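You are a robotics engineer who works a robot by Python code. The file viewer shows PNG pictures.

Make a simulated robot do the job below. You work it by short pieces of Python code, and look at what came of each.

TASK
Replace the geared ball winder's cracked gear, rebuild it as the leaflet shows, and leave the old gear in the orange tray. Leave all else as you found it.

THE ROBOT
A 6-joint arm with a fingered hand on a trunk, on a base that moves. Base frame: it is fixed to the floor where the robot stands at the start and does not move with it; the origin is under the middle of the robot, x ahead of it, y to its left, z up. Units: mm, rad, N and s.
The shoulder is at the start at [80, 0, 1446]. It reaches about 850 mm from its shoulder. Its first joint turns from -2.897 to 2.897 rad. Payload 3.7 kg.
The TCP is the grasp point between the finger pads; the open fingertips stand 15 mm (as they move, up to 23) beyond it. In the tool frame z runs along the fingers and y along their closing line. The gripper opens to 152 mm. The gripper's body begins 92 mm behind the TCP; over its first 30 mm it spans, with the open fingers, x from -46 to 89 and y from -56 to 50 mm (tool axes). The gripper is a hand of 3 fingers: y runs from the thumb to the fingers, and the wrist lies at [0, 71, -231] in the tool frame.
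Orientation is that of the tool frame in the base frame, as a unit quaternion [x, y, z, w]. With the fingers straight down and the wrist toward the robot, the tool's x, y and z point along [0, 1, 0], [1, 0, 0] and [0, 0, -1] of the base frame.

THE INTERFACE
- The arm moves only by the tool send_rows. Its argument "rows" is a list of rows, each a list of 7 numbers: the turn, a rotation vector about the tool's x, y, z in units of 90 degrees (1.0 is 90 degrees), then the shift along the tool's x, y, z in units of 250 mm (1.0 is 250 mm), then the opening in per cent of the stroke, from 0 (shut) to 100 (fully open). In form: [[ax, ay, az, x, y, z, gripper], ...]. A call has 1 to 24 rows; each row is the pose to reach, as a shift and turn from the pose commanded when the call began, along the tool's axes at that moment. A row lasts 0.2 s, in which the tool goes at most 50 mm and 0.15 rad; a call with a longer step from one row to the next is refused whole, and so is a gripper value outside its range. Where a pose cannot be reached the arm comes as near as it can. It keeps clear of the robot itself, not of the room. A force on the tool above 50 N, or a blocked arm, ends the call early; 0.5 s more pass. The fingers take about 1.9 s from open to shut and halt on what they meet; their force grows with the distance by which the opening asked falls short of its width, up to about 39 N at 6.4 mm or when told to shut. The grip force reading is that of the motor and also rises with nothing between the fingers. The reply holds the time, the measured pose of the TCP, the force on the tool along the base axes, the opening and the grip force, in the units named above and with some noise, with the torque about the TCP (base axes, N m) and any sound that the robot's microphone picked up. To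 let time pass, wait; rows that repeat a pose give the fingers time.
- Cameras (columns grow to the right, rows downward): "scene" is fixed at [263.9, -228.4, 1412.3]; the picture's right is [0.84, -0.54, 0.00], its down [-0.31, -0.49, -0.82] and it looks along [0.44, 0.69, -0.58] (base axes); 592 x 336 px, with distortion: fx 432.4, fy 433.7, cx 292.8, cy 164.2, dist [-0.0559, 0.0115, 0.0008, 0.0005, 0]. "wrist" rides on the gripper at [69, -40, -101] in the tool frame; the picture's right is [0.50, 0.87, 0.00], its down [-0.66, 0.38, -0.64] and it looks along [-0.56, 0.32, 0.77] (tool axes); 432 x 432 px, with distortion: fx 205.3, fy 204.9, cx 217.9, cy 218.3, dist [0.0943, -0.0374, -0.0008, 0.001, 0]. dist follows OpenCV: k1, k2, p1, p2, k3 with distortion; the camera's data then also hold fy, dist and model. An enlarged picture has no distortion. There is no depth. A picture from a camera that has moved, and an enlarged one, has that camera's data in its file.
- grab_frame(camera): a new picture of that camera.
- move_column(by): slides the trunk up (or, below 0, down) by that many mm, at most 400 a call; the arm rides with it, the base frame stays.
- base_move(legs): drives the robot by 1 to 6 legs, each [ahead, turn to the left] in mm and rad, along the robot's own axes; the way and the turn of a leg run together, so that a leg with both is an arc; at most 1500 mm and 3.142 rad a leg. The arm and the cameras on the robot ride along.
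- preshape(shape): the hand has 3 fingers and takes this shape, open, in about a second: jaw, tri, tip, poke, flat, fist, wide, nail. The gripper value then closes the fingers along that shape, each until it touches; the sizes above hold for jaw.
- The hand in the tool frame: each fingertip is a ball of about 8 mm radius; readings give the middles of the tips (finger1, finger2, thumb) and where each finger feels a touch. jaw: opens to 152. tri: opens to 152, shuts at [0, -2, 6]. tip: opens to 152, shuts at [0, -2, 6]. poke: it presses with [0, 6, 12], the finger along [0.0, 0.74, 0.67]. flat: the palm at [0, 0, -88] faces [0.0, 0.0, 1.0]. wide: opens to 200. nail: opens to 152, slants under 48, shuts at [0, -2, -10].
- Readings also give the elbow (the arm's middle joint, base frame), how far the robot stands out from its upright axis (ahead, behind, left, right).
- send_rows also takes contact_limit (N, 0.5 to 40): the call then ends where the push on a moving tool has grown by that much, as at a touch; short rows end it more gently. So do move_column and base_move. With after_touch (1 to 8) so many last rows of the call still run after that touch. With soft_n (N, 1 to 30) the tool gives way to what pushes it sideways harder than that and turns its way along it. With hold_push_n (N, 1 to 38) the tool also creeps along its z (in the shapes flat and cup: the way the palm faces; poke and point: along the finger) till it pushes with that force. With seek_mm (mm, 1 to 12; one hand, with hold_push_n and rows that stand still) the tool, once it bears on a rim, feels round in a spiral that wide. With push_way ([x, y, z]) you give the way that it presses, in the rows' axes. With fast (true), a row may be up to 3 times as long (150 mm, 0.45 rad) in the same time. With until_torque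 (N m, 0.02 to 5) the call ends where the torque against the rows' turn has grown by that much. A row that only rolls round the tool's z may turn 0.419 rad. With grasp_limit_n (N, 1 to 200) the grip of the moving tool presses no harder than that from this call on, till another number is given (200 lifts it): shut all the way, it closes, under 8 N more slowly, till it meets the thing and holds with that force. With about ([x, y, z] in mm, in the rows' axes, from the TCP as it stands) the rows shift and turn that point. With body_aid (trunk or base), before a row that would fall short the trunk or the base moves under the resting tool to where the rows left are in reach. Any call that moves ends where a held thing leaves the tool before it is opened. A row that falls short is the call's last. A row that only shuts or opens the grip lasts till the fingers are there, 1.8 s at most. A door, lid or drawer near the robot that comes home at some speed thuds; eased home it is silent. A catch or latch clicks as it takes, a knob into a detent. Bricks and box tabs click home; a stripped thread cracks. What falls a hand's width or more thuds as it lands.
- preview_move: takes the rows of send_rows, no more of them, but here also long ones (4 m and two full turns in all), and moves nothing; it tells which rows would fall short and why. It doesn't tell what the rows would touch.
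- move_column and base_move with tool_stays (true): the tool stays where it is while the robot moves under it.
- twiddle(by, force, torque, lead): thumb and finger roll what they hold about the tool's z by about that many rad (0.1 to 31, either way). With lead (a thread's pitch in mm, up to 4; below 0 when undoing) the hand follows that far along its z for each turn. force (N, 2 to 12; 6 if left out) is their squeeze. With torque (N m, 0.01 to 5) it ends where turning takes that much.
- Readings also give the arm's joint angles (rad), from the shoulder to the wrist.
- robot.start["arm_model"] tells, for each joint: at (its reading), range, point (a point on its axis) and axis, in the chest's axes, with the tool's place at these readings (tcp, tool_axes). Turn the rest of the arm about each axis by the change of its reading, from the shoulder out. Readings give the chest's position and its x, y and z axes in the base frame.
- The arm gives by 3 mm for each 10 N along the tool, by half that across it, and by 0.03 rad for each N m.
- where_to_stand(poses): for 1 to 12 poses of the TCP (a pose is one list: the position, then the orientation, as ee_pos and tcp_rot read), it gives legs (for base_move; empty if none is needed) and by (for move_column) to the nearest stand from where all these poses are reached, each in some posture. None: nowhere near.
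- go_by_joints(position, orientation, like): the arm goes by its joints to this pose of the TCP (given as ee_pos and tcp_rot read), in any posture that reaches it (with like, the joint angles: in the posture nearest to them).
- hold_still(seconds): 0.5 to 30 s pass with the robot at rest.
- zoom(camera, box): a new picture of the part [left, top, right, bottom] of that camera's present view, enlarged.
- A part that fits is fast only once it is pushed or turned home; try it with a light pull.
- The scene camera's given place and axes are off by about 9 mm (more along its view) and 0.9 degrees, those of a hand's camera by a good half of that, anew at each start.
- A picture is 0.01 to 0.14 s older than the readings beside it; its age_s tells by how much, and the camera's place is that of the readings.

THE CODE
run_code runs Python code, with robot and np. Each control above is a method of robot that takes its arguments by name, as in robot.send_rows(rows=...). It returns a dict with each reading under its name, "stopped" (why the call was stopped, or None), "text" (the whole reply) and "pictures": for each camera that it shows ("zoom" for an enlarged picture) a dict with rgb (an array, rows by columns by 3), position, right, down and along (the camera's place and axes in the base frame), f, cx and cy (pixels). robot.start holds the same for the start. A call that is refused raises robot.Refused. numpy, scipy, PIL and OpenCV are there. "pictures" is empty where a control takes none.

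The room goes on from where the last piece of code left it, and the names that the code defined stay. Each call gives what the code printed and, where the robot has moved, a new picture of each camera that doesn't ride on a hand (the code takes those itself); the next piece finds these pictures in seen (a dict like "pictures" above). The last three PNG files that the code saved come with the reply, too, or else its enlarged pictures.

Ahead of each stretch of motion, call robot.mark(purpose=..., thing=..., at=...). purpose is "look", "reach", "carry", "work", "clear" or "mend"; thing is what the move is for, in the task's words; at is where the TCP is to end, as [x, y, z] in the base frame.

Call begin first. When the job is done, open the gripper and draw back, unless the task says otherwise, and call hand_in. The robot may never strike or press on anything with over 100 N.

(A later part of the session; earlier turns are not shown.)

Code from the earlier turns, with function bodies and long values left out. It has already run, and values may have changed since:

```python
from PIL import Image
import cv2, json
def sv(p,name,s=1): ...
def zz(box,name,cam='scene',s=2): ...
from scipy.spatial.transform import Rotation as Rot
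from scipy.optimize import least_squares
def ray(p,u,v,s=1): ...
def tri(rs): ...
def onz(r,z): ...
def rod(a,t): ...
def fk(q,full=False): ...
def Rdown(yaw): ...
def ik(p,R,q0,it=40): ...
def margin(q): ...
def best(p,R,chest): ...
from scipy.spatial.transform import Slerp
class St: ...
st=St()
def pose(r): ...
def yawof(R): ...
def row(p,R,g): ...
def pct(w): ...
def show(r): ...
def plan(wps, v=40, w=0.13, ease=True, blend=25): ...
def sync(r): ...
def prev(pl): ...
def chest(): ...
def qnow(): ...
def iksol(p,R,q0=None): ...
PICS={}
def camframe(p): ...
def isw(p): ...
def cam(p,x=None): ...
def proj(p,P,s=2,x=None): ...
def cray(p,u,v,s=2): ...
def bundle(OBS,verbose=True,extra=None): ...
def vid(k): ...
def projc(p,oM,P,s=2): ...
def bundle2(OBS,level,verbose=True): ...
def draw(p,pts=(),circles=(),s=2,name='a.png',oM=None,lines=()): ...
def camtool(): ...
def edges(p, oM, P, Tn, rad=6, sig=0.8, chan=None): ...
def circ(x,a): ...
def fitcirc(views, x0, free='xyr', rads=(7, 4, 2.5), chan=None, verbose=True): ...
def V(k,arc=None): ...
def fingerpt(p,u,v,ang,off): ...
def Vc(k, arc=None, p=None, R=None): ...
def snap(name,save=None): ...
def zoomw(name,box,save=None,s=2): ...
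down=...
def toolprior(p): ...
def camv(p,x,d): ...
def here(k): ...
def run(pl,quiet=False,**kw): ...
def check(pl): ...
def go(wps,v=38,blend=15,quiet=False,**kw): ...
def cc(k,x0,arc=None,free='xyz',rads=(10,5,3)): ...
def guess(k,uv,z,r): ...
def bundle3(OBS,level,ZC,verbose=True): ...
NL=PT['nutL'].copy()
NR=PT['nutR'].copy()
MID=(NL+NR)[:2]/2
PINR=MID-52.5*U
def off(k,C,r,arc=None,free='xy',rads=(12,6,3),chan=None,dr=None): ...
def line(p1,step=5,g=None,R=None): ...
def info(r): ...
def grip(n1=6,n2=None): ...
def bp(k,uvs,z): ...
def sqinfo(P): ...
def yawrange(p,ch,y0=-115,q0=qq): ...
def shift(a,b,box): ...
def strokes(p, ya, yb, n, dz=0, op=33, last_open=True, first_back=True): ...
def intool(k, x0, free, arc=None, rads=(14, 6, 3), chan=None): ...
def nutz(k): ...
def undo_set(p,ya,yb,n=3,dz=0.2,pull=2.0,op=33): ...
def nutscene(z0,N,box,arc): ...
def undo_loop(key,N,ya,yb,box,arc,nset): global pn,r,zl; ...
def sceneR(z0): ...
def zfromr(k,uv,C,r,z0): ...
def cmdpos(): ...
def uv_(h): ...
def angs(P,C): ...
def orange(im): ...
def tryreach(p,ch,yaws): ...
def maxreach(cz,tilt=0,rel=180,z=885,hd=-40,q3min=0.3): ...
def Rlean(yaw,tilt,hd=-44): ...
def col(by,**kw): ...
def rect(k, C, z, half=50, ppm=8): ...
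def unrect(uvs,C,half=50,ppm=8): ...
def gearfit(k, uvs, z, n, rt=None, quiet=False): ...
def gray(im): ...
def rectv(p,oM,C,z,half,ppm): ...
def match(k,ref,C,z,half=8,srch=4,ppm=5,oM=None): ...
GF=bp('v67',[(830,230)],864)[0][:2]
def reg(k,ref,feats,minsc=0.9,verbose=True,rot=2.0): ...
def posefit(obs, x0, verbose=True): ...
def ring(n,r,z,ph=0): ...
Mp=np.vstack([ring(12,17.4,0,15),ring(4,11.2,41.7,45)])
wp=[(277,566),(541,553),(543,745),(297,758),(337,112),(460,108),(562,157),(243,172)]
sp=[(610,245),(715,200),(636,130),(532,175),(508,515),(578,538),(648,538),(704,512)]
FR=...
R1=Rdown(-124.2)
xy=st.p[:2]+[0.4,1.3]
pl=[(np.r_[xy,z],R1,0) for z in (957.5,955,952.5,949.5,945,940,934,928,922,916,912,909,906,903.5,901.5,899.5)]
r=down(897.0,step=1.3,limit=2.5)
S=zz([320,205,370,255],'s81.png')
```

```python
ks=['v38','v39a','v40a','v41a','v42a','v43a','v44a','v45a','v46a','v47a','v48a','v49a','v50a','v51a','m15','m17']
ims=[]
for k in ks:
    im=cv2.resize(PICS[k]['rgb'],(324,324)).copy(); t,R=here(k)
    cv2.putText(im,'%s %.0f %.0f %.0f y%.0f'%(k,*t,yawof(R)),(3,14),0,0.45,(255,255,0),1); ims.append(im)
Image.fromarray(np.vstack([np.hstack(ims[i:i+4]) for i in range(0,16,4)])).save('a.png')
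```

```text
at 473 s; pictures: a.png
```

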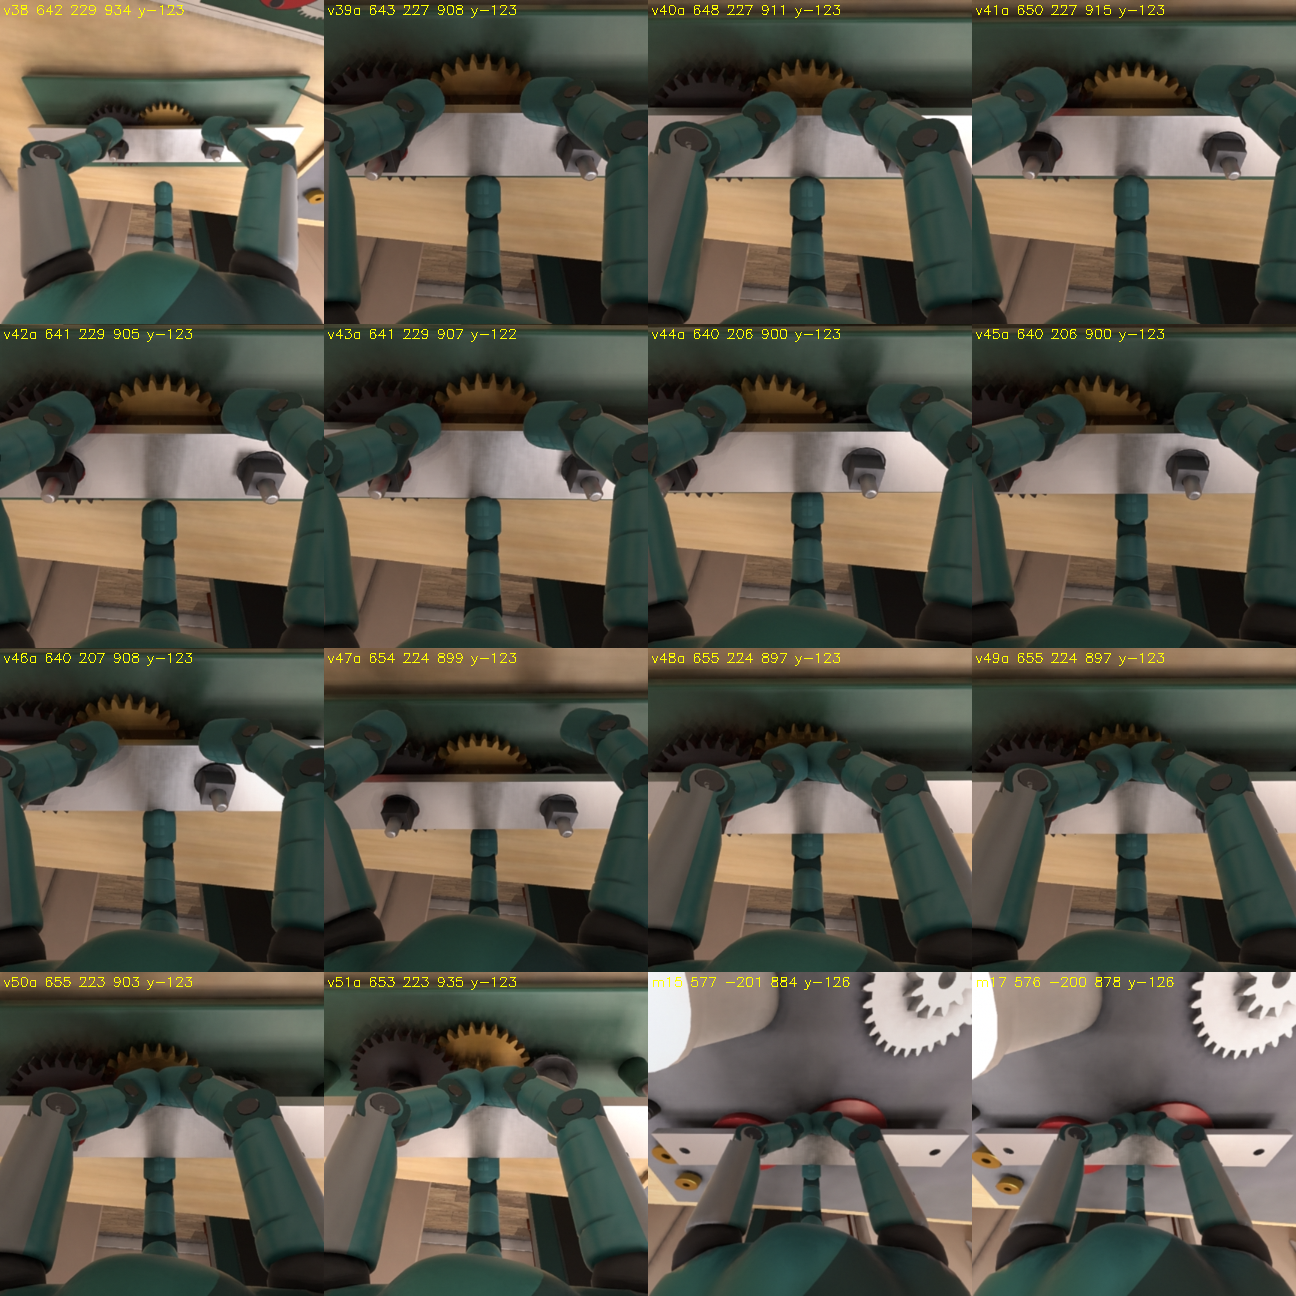

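```python
BC=np.array([556.5,-196.4]);BH=80.7
ub=np.array([np.cos(np.radians(BH)),np.sin(np.radians(BH))]);bb=np.array([ub[1],-ub[0]])
T=BC+11.5*bb-4*ub; print(T)
robot.mark(purpose='clear',thing='grey pinion',at=[*PINR[:2],948])
r=run([(st.p+[0,0,0.6],st.R,pct(30)),(st.p+[0,0,2],st.R,pct(35))],quiet=True)
r=go([(np.r_[st.p[:2],948],None,None)],v=25); info(r)
snap('p5','p5.png')
robot.mark(purpose='reach',thing='bridge',at=[*T,879.5])
wps=[([588,140,962],None,pct(40)),([578,20,962],-128,pct(55)),([570,-140,950],-129.3,pct(80)),(np.r_[T,930],-129.3,pct(86)),(np.r_[T,905],-129.3,pct(86))]
r=go(wps,v=38,blend=12); info(r)
snap('r1','r1.png'); zoomw('r1a',[60,110,376,300],'r1a.png'); print(here('r1')[0])
S=zz([280,165,380,265],'s82.png'); PICS['S34']=S
```

```text
[ 567.2  -202.21]
t 475.4 p [630.7 178.  948. ] yaw -124.2 tilt [ 0.19 -0.18] F [0.0, 0.2, -0.4] T [-0.02, 0.01, 0.02] w 34.4 gf 0.1 stop: None
tips [[22.1, 13.1, 5.5], [-21.8, 13.0, 5.7], [-0.1, -25.4, 6.1]] touch None meanF None 
t 478.5 p [ 567.5 -203.3  904.6] yaw -129.4 tilt [ 0.22 -0.08] F [0.2, -0.7, -0.4] T [-0.02, -0.03, 0.0] w 84.5 gf 0.2 stop: None
tips [[44.2, 26.5, 6.0], [-42.8, 25.4, 6.1], [0.6, -51.8, 5.9]] touch None meanF None 
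[ 567.69 -202.22  904.87]
at 478 s; pictures: scene, r1.png, r1a.png, s82.png
```

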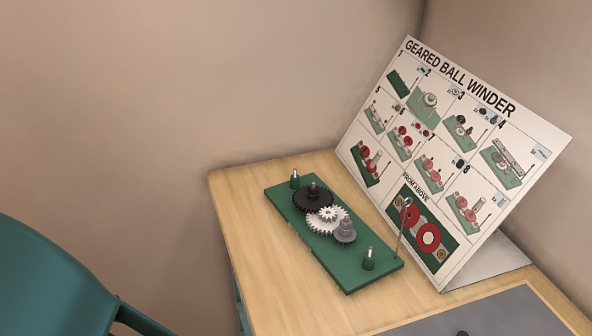

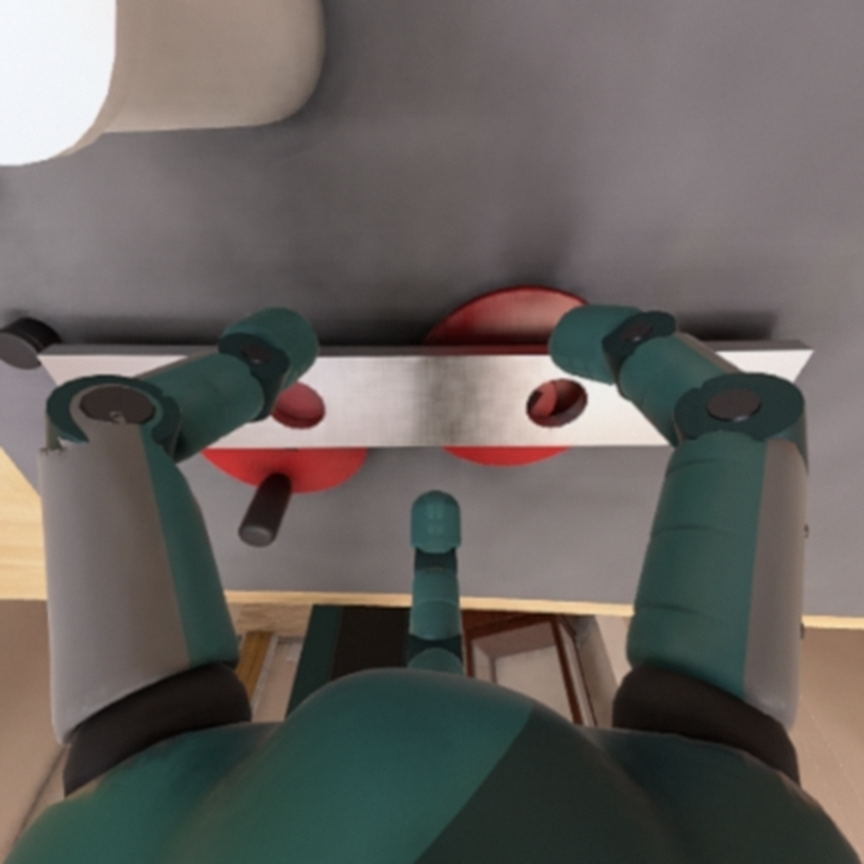

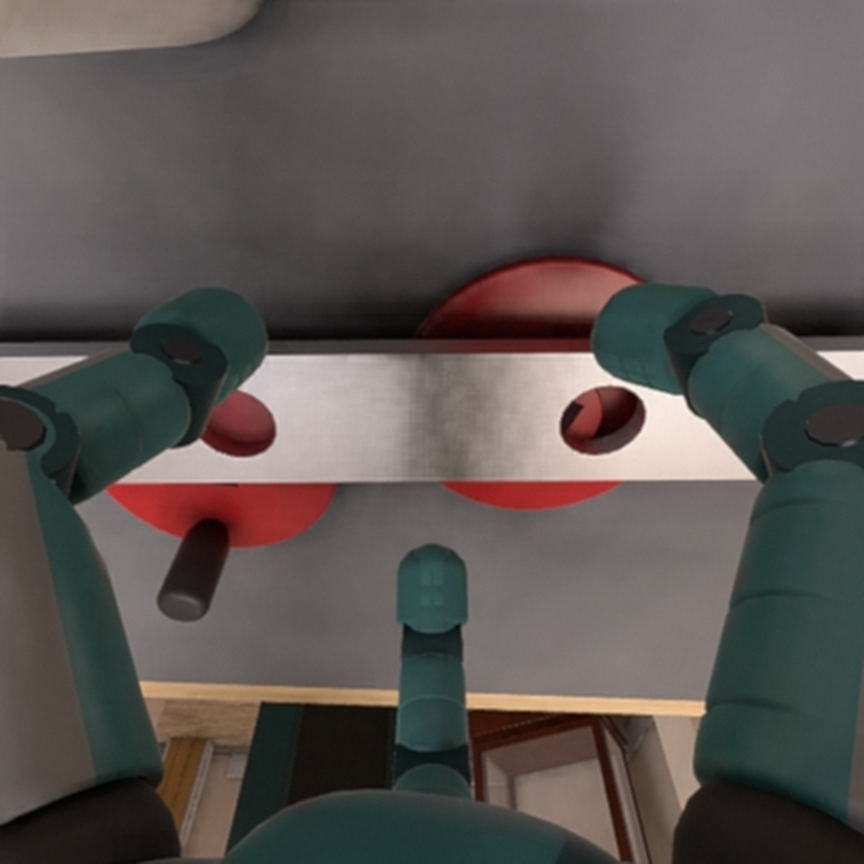

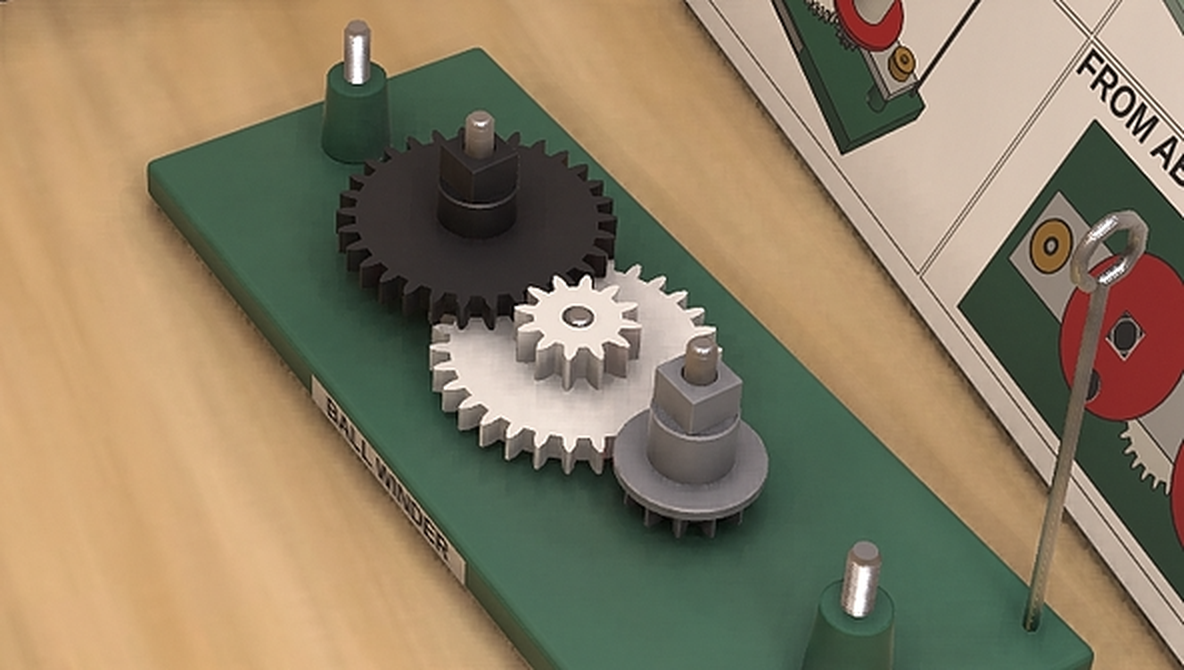

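```python
S=zz([325,210,365,250],'s83.png'); PICS['S35']=S
print(fitcirc([V('S35')],[*PINR[:2],880,20],'zr',rads=(14,6,3)),fitcirc([V('S21')],[*PINR[:2],880,20],'zr',rads=(14,6,3)))
S=zz([290,170,335,215],'s84.png'); PICS['S36']=S
hR=fitcirc([V('r1a')],[548,-248,876.5,12.2],'xy',rads=(14,6,3)); hL=fitcirc([V('r1a',[(150,360),(0,20)])],[565,-144.6,876.5,12.2],'xy',rads=(14,6,3))
print(np.linalg.norm(hR[:2]-hL[:2]),(hR+hL)/2,np.degrees(np.arctan2(*(hL-hR)[1::-1])))
draw(PICS['r1a'],circles=[(hR[:3],12.2),(hL[:3],12.2)],oM=V('r1a')[1])
```

```text
circle [628.31 176.05 880.74  19.95] n 75 med 0.19
circle [628.31 176.05 880.28  19.96] n 76 med 0.57
[628.31 176.05 880.74  19.95] [628.31 176.05 880.28  19.96]
circle [ 548.5  -248.35  876.5    12.2 ] n 90 med 0.34
circle [ 565.67 -143.75  876.5    12.2 ] n 49 med 0.11
105.99197724461565 [ 557.09 -196.05  876.5    12.2 ] 80.67520109567457
at 478 s; pictures: s83.png, s84.png, a.png
```

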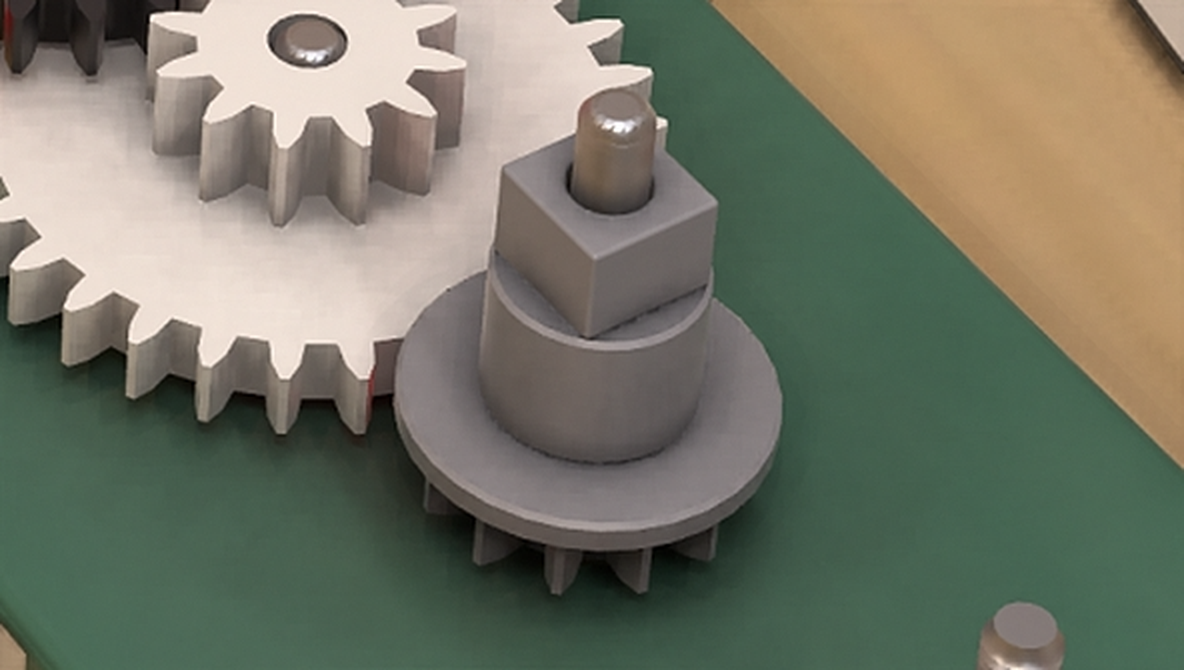

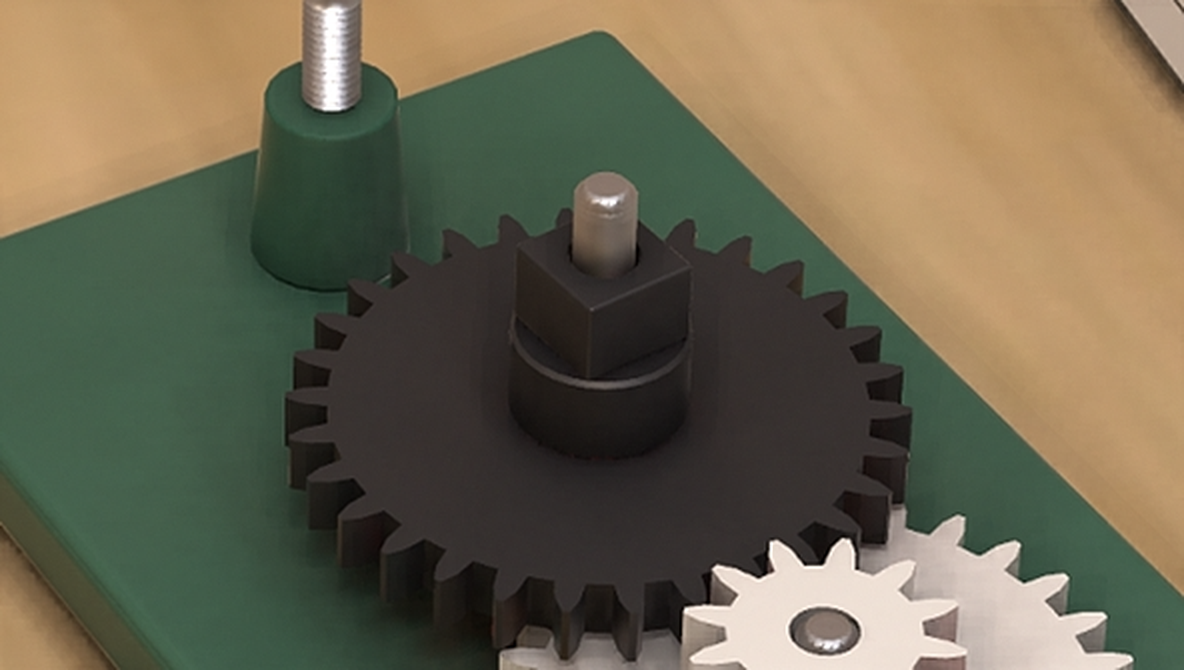

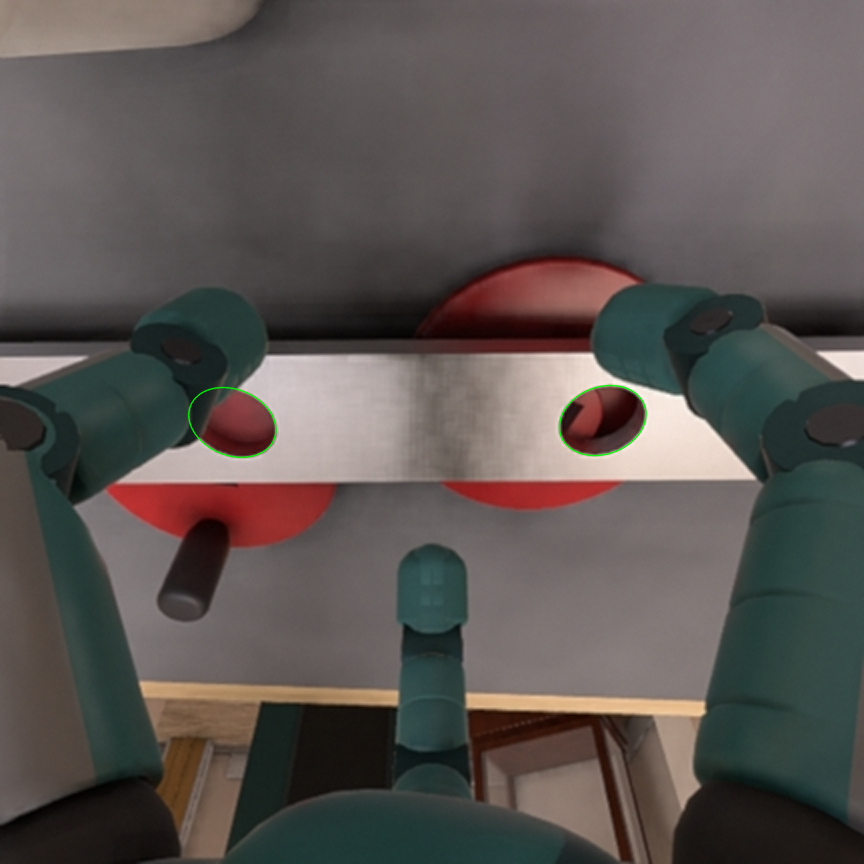

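```python
xy=st.p[:2]+0.8*bb
r=run(line(np.r_[xy,888],step=8),quiet=True)
r=down(879.5,step=3,limit=2.5); info(r); print(st.p)
r=run([(st.p,st.R,0)]*2,grasp_limit_n=7); info(r)
snap('r2','r2.png'); print(here('r2')[0])
```

```text
t 480.3 p [ 567.5 -204.1  878.4] yaw -129.5 tilt [ 0.18 -0.19] F [0.4, 0.5, 0.2] T [0.02, 0.0, 0.02] w 84.5 gf 0.1 stop: None
tips [[44.2, 26.5, 6.0], [-42.8, 25.4, 6.1], [0.6, -51.8, 5.9]] touch None meanF None 
[ 567.99 -202.34  879.5 ]
t 482.2 p [ 567.9 -204.1  878.7] yaw -129.4 tilt [ 0.22 -0.08] F [1.1, -0.2, 0.3] T [0.02, 0.0, 0.02] w 53.0 gf 7.2 stop: None
tips [[24.9, 14.1, 4.4], [-36.1, 20.8, 6.2], [0.7, -30.9, 4.9]] touch [[19.5, 16.5, 4.7], [-30.7, 18.1, 5.6], [-6.8, -28.3, 4.8]] meanF [0.0, 0.12, 0.12] 
[ 567.44 -203.43  878.92]
at 482 s; pictures: scene, r2.png
```

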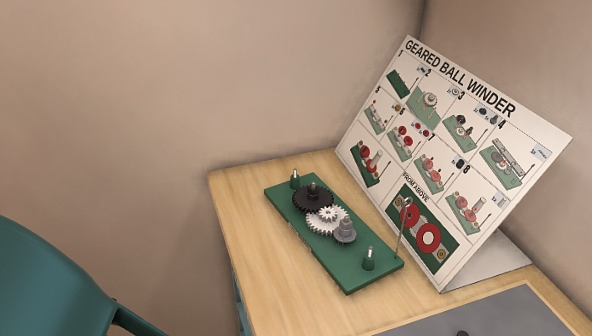

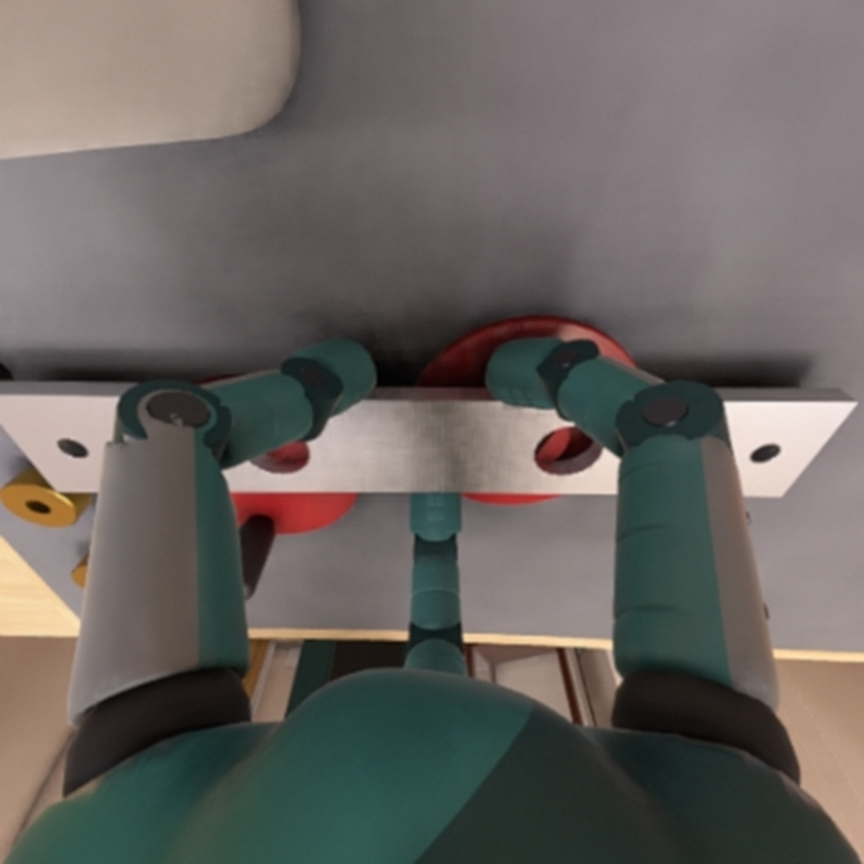

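```python
r=run([(st.p,st.R,0)]*3,grasp_limit_n=18); info(r)
snap('r3','r3.png'); print(here('r3')[0])
```

```text
t 483.0 p [ 569.4 -203.8  879.3] yaw -129.4 tilt [ 0.18 -0.19] F [0.7, -0.7, -0.1] T [0.04, 0.02, 0.0] w 48.7 gf 17.6 stop: None
tips [[17.0, 9.9, 2.5], [-38.5, 21.7, 5.9], [0.7, -22.0, 2.6]] touch [[12.9, 12.7, 3.0], [-34.5, 19.6, 6.1], [-4.3, -19.5, 2.3]] meanF [0.59, 0.02, 0.23] 
[ 568.3  -203.41  879.2 ]
at 483 s; pictures: scene, r3.png
```

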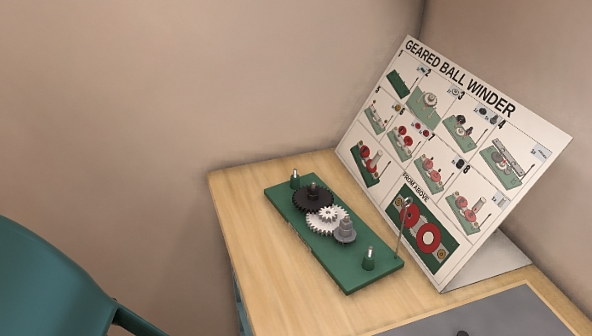

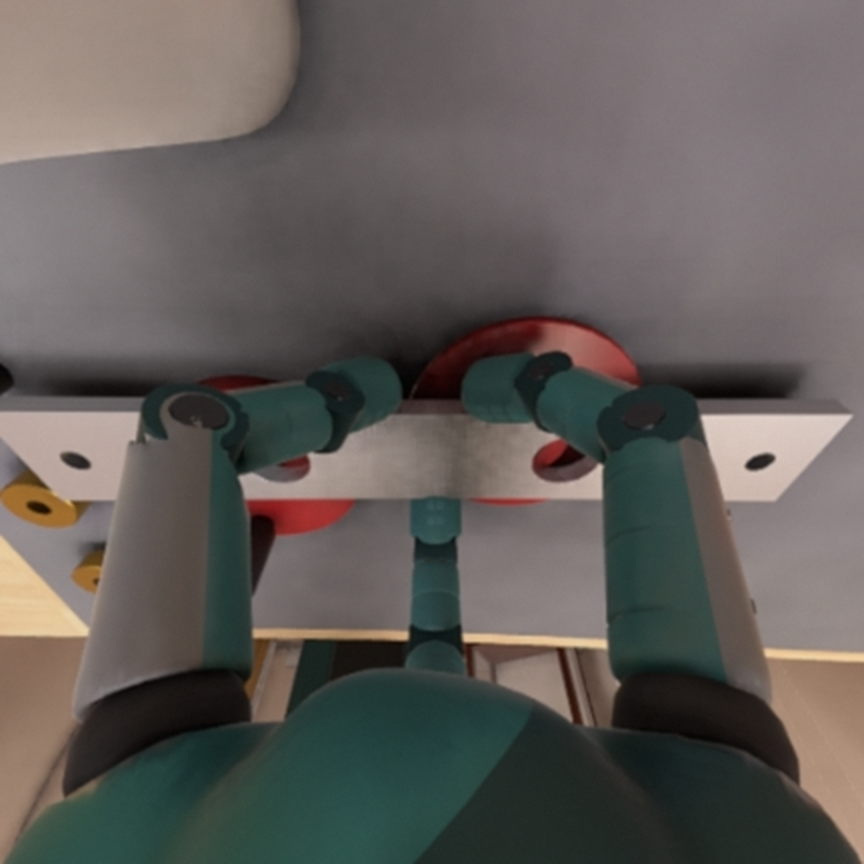

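```python
r=run([(st.p,st.R,0)]*5,grasp_limit_n=30); info(r)
snap('r4','r4.png'); print(here('r4')[0])
Image.fromarray(np.hstack([PICS['r4']['rgb'],PICS['m17']['rgb'],PICS['v50']['rgb']])).save('a.png')
```

```text
t 484.3 p [ 569.2 -203.7  879.5] yaw -129.4 tilt [ 0.07 -0.15] F [-0.4, -0.3, 0.4] T [0.06, 0.09, -0.01] w 45.7 gf 29.8 stop: None
tips [[8.7, 4.9, -2.4], [-40.9, 24.4, 7.2], [-0.8, -12.1, -2.4]] touch [[4.9, 7.4, -0.6], [-37.5, 22.3, 6.5], [-4.8, -10.0, -1.1]] meanF [0.36, 0.06, 0.53] 
[ 568.07 -203.29  879.37]
at 484 s; pictures: scene, r4.png, a.png
```

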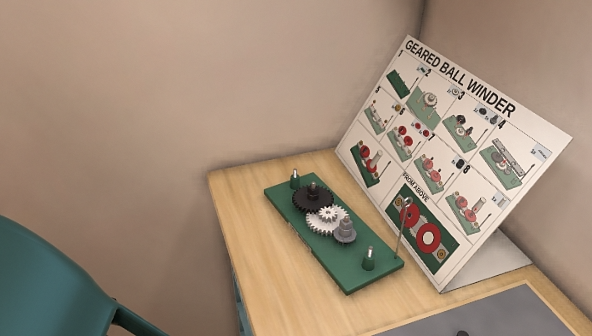

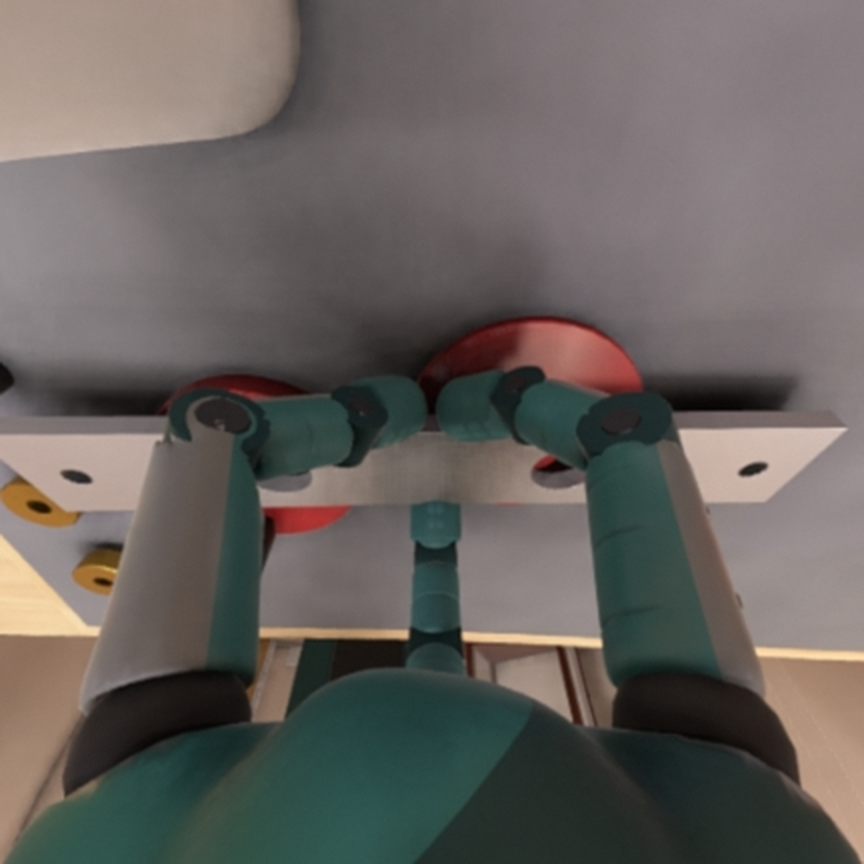

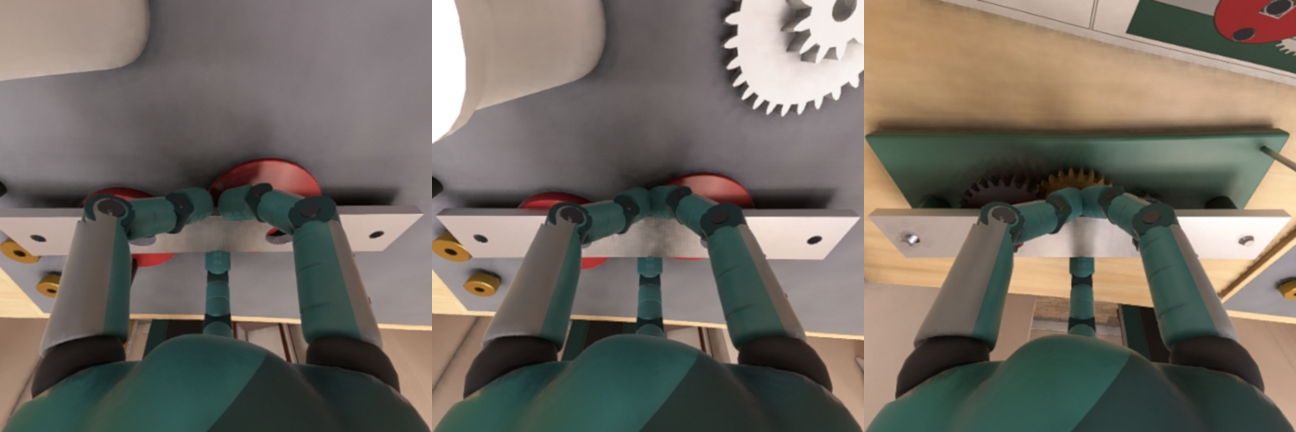

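```python
zoomw('r4a',[332,180,432,280],'r4a.png'); zoomw('r4b',[0,180,100,280],'r4b.png'); zoomw('r4c',[160,165,276,281],'r4c.png');
```

```text
at 484 s; pictures: r4a.png, r4b.png, r4c.png
```

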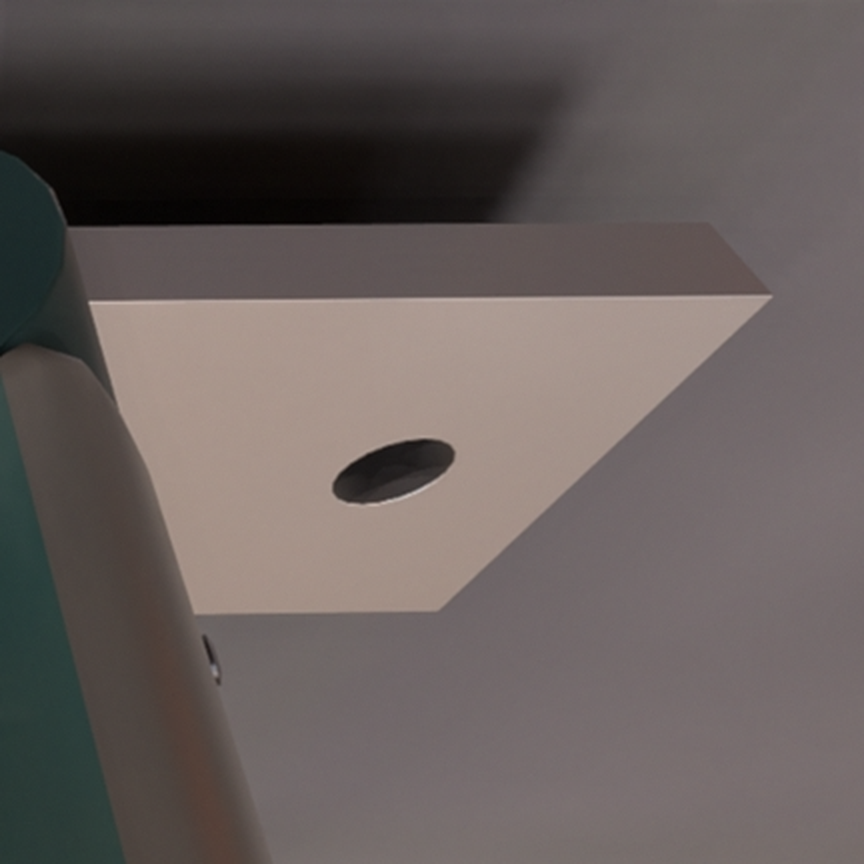

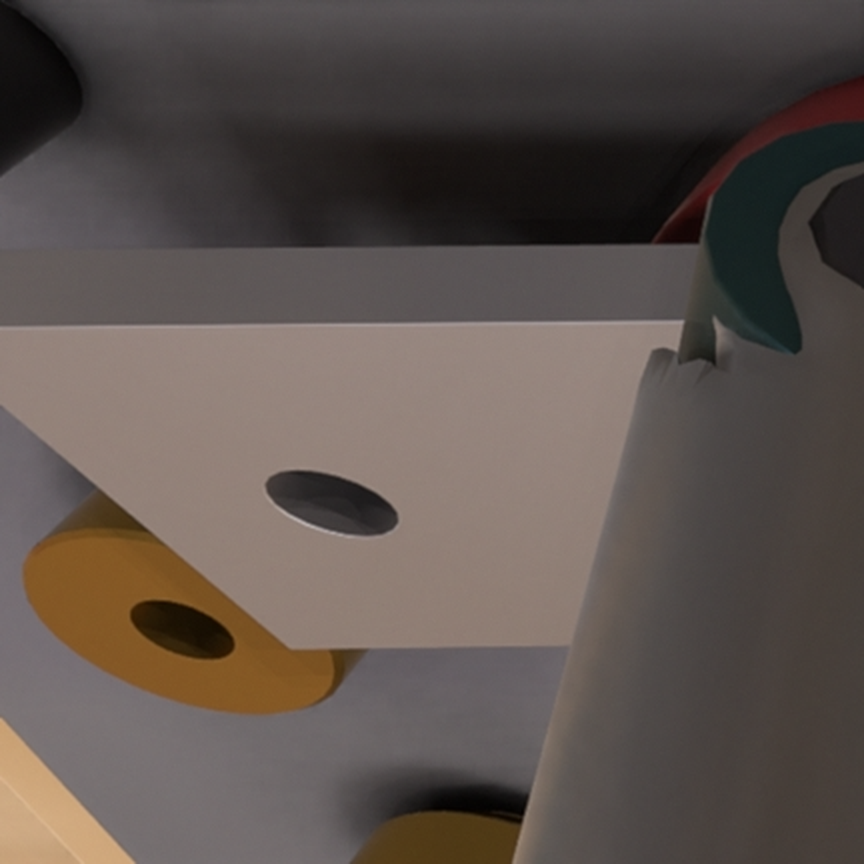

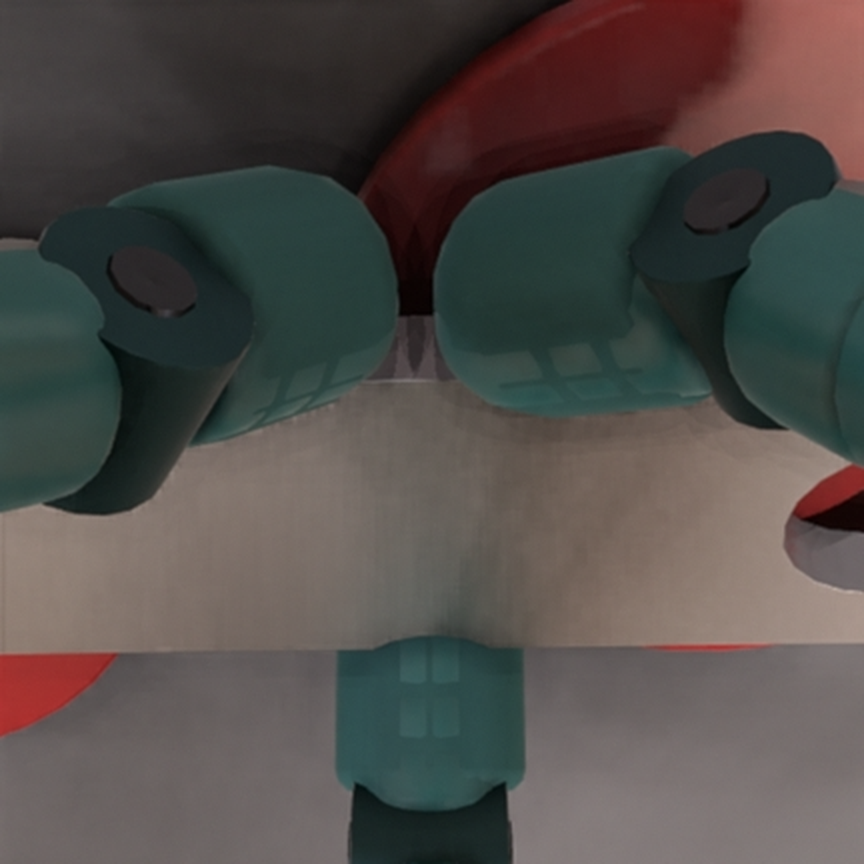

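```python
def bfit(obs,x0,verbose=True):
    # obs: (pic,oM,[(uv,(s,b,z))]) ; bridge frame: s to the left, b to the back, z up, origin top centre. x: centre, heading, roll (back up +), pitch (left up +)
    def W(x,M):
        h,ro,pi=np.radians(x[3:6]); M=np.atleast_2d(np.array(M,float)); L=np.c_[M[:,0],-M[:,1],M[:,2]]
        return x[:3]+(Rot.from_rotvec([0,0,h])*Rot.from_rotvec([0,-pi,0])*Rot.from_rotvec([-ro,0,0])).apply(L)
    s=least_squares(lambda y:np.concatenate([(projc(p,oM,W(y,[m for _,m in L]),2)-np.array([u for u,_ in L],float)).ravel() for p,oM,L in obs]),np.array(x0,float),loss='soft_l1',f_scale=2)
    if verbose: print('bridge',s.x.round(2),'rms',np.std(s.fun).round(2))
    return s.x,(lambda M:W(s.x,M))
HL,HW=137,21.9
oa=[((772,296),(-HL,HW,0)),((440,611),(-HL,-HW,0)),((710,223),(-HL,HW,-8)),((394,472),(-120,0,0))]
ob=[((291,649),(HL,-HW,0)),((332,503),(120,0,0))]
x,Wr=bfit([(PICS['r4a'],V('r4a')[1],oa),(PICS['r4b'],V('r4b')[1],ob)],[548,-195,879,80.7,0,0])
print(Wr([(0,HW,0),(0,HW,-8),(0,-HW,0),(0,-HW,-8)]),here('r4a')[0])
```

```text
bridge [ 547.33 -194.81  879.46   79.87    8.71    1.19] rms 1.06
[[ 568.62 -198.68  882.78]
 [ 569.84 -198.74  874.87]
 [ 526.03 -190.93  876.14]
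 [ 527.25 -190.98  868.24]] [ 568.07 -203.29  879.37]
at 484 s; pictures: none, as the robot has not moved
```

```python
robot.mark(purpose='carry',thing='bridge',at=[652,224,899])
def Rb(x): 
    h,ro,pi=np.radians(x[3:6]); return (Rot.from_rotvec([0,0,h])*Rot.from_rotvec([0,-pi,0])*Rot.from_rotvec([-ro,0,0])).as_matrix()
def toolfor(x,k,C,h):
    # commanded tool pose that puts the bridge (pose x seen in picture k) level at centre C, heading h
    t,R=here(k); D=Rb(np.r_[0,0,0,h,0,0])@Rb(x).T; pc,Rc=PICS[k]['cmd']
    return np.array(C)+D@(t-x[:3])+(pc-t),D@Rc
p1,R1=toolfor(x,'r4a',[548,-194.8,897],80); print(p1,yawof(R1),R1[:,2])
r=run(check(line(p1,step=3.5,R=R1)),grasp_limit_n=30); info(r)
zoomw('r5a',[332,180,432,280],'r5a.png'); zoomw('r5b',[0,180,100,280],'r5b.png'); snap('r5','r5.png');
```

```text
[ 568.44 -202.24  893.82] -128.7524286616362 [-0.15  0.01 -0.99]
t 485.6 p [ 568.7 -202.7  893.6] yaw -129.1 tilt [-8.42  0.22] F [-0.3, 0.7, -1.4] T [-0.04, -0.06, -0.01] w 46.0 gf 29.7 stop: None
tips [[8.7, 4.9, -2.4], [-40.9, 24.4, 7.2], [-0.8, -12.1, -2.4]] touch [[4.8, 8.5, -1.0], [-37.2, 22.1, 5.1], [-5.1, -8.7, -0.5]] meanF None
at 486 s; pictures: scene, r5a.png, r5b.png, r5.png
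```

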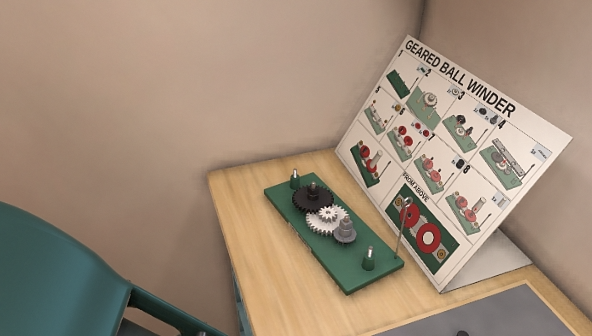

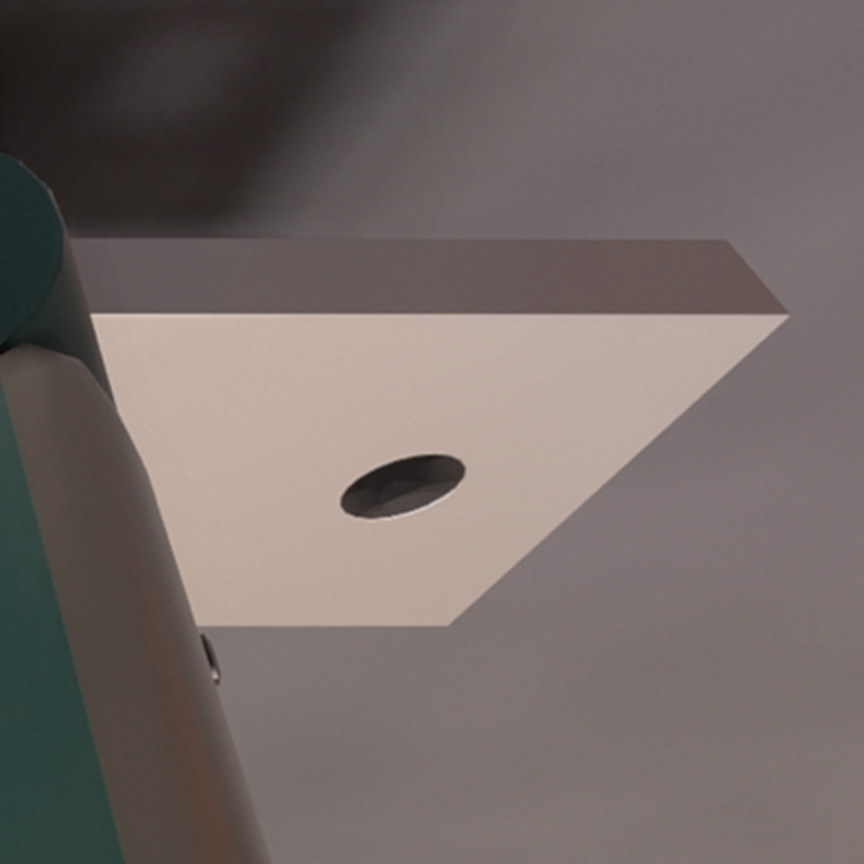

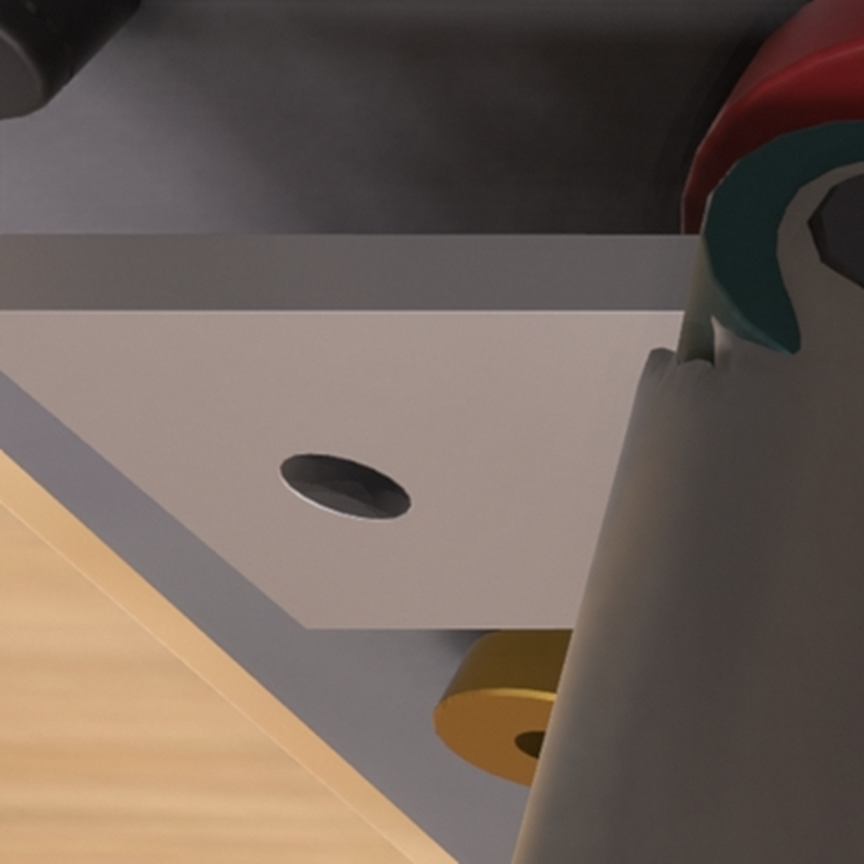

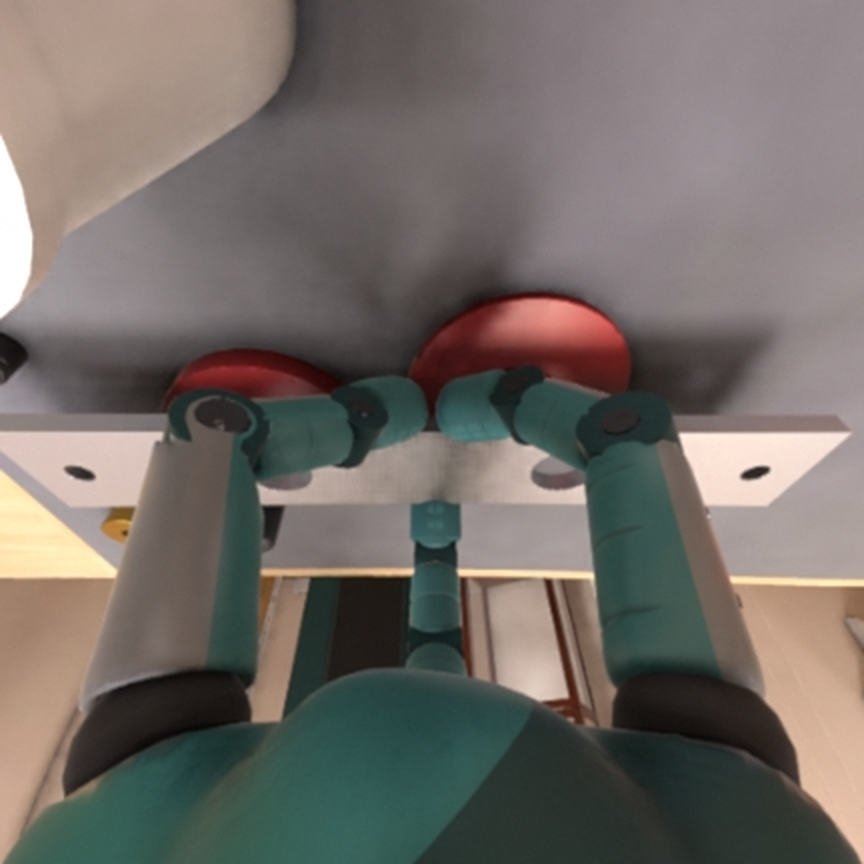

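```python
oa=[((790,315),(-HL,HW,0)),((449,625),(-HL,-HW,0)),((726,240),(-HL,HW,-8)),((403,487),(-120,0,0))]
ob=[((307,628),(HL,-HW,0)),((345,487),(120,0,0))]
x,Wr=bfit([(PICS['r5a'],V('r5a')[1],oa),(PICS['r5b'],V('r5b')[1],ob)],[548,-195,897,80.7,0,0])
p2,R2=toolfor(x,'r5a',[*MID[:2],935],87.23); print(p2,yawof(R2),R2[:,2])
Rm=Slerp([0,1],Rot.from_matrix([st.R,R2]))
wps=[([568,-200,935],None,None),([570,-60,958],Rm(0.4).as_matrix(),None),([575,130,960],Rm(0.9).as_matrix(),None),([610,215,958],R2,None),(np.r_[p2[:2],952],R2,None),(p2,R2,None)]
pl=plan(wps,v=30,blend=12); print(len(pl))
ch=chest()[0];q=qnow(); m=[]
for p,R,g in pl:
    q,ok=ik(p-ch,R,q); m.append((bool(ok),round(float(margin(q)),2)))
print(m)
assert all(o and v>0.03 for o,v in m) and len(pl)<=24
r=run(check(pl)); info(r)
zoomw('r6a',[332,170,432,270],'r6a.png'); zoomw('r6b',[0,170,100,270],'r6b.png'); snap('r6'); print(here('r6')[0])
S=zz([270,150,390,270],'s85.png'); PICS['S37']=S
```

```text
bridge [ 547.66 -193.41  896.09   79.9     0.82   -0.79] rms 0.79
[652.51 222.4  932.35] -121.32916552162631 [-0.17  0.   -0.99]
19
[(True, 0.03), (False, 0.0), (False, 0.0), (False, 0.0), (False, 0.0), (False, 0.0), (False, 0.0), (False, 0.0), (False, 0.0), (True, 0.0), (True, 0.03), (True, 0.06), (True, 0.09), (True, 0.14), (True, 0.2), (True, 0.26), (True, 0.34), (True, 0.41), (True, 0.43)]
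Traceback (most recent call last):
  File "code156", line 12, in <module>
    assert all(o and v>0.03 for o,v in m) and len(pl)<=24
           ^^^^^^^^^^^^^^^^^^^^^^^^^^^^^^^^^^^^^^^^^^^^^^
AssertionError
at 486 s; pictures: none, as the robot has not moved
```

```python
def leanR(yaw,t):
    return Rot.from_rotvec([0,np.radians(t),0]).as_matrix()@Rdown(yaw)
print(leanR(-121.3,9.6)[:,2])
def feas(pl):
    ch=chest()[0];q=qnow(); m=[]
    for p,R,g in pl:
        q,ok=ik(p-ch,R,q); m.append(round(float(margin(q)),2) if ok else -1)
    return m
wps=[([570,-198,928],leanR(-128.5,3),None),([580,-60,950],leanR(-126,0.5),None),([583,130,955],leanR(-123,3),None),([615,215,956],leanR(-121.5,8),None),(np.r_[p2[:2],950],R2,None),(p2,R2,None)]
pl=plan(wps,v=30,blend=12); m=feas(pl); print(len(pl),m)
assert min(m)>0.03 and len(pl)<=24
r=run(check(pl)); info(r)
zoomw('r6a',[332,170,432,270],'r6a.png'); zoomw('r6b',[0,170,100,270],'r6b.png'); snap('r6'); print(here('r6')[0])
S=zz([270,150,390,270],'s85.png'); PICS['S37']=S
```

```text
[-0.17  0.   -0.99]
19 [0.05, 0.02, 0.02, 0.02, 0.03, 0.04, 0.05, 0.06, 0.08, 0.09, 0.12, 0.14, 0.16, 0.2, 0.24, 0.28, 0.35, 0.41, 0.43]
Traceback (most recent call last):
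  File "code157", line 11, in <module>
    assert min(m)>0.03 and len(pl)<=24
           ^^^^^^^^^^^^^^^^^^^^^^^^^^^
AssertionError
at 486 s; pictures: none, as the robot has not moved
```

```python
q=qnow();print(q)
for p,R,g in pl[:10]:
    q,ok=ik(p-chest()[0],R,q); print(p.round(),q.round(2))
wps=[([572,-198,925],leanR(-129,2),None),([586,-60,942],leanR(-133,0),None),([588,125,948],leanR(-126,2),None),([615,215,956],leanR(-121.5,8),None),(np.r_[p2[:2],950],R2,None),(p2,R2,None)]
pl=plan(wps,v=30,blend=12); m=feas(pl); print(len(pl),m)
```

```text
[ 0.56  0.63  0.    1.36  0.67 -1.93  2.  ]
[ 569. -200.  908.] [ 0.57  0.62  0.    1.44  0.7  -1.96  2.02]
[ 571. -190.  929.] [ 0.56  0.59  0.    1.57  0.74 -1.99  2.06]
[ 573. -162.  934.] [ 0.51  0.56  0.    1.64  0.75 -1.99  2.12]
[ 575. -134.  938.] [ 0.45  0.54  0.    1.71  0.74 -1.99  2.18]
[ 577. -106.  943.] [ 0.39  0.52  0.    1.77  0.74 -1.98  2.24]
[579. -78. 947.] [ 0.33  0.5   0.    1.82  0.72 -1.97  2.29]
[580. -50. 950.] [ 0.27  0.49  0.    1.85  0.7  -1.96  2.34]
[581. -21. 951.] [ 0.2   0.48  0.    1.87  0.68 -1.95  2.39]
[581.   7. 952.] [ 0.13  0.48  0.    1.88  0.65 -1.93  2.43]
[582.  36. 953.] [ 0.06  0.48  0.    1.88  0.62 -1.91  2.48]
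18 [0.05, 0.05, 0.06, 0.08, 0.1, 0.12, 0.13, 0.14, 0.15, 0.17, 0.19, 0.21, 0.23, 0.25, 0.28, 0.34, 0.41, 0.43]
at 486 s; pictures: none, as the robot has not moved
```

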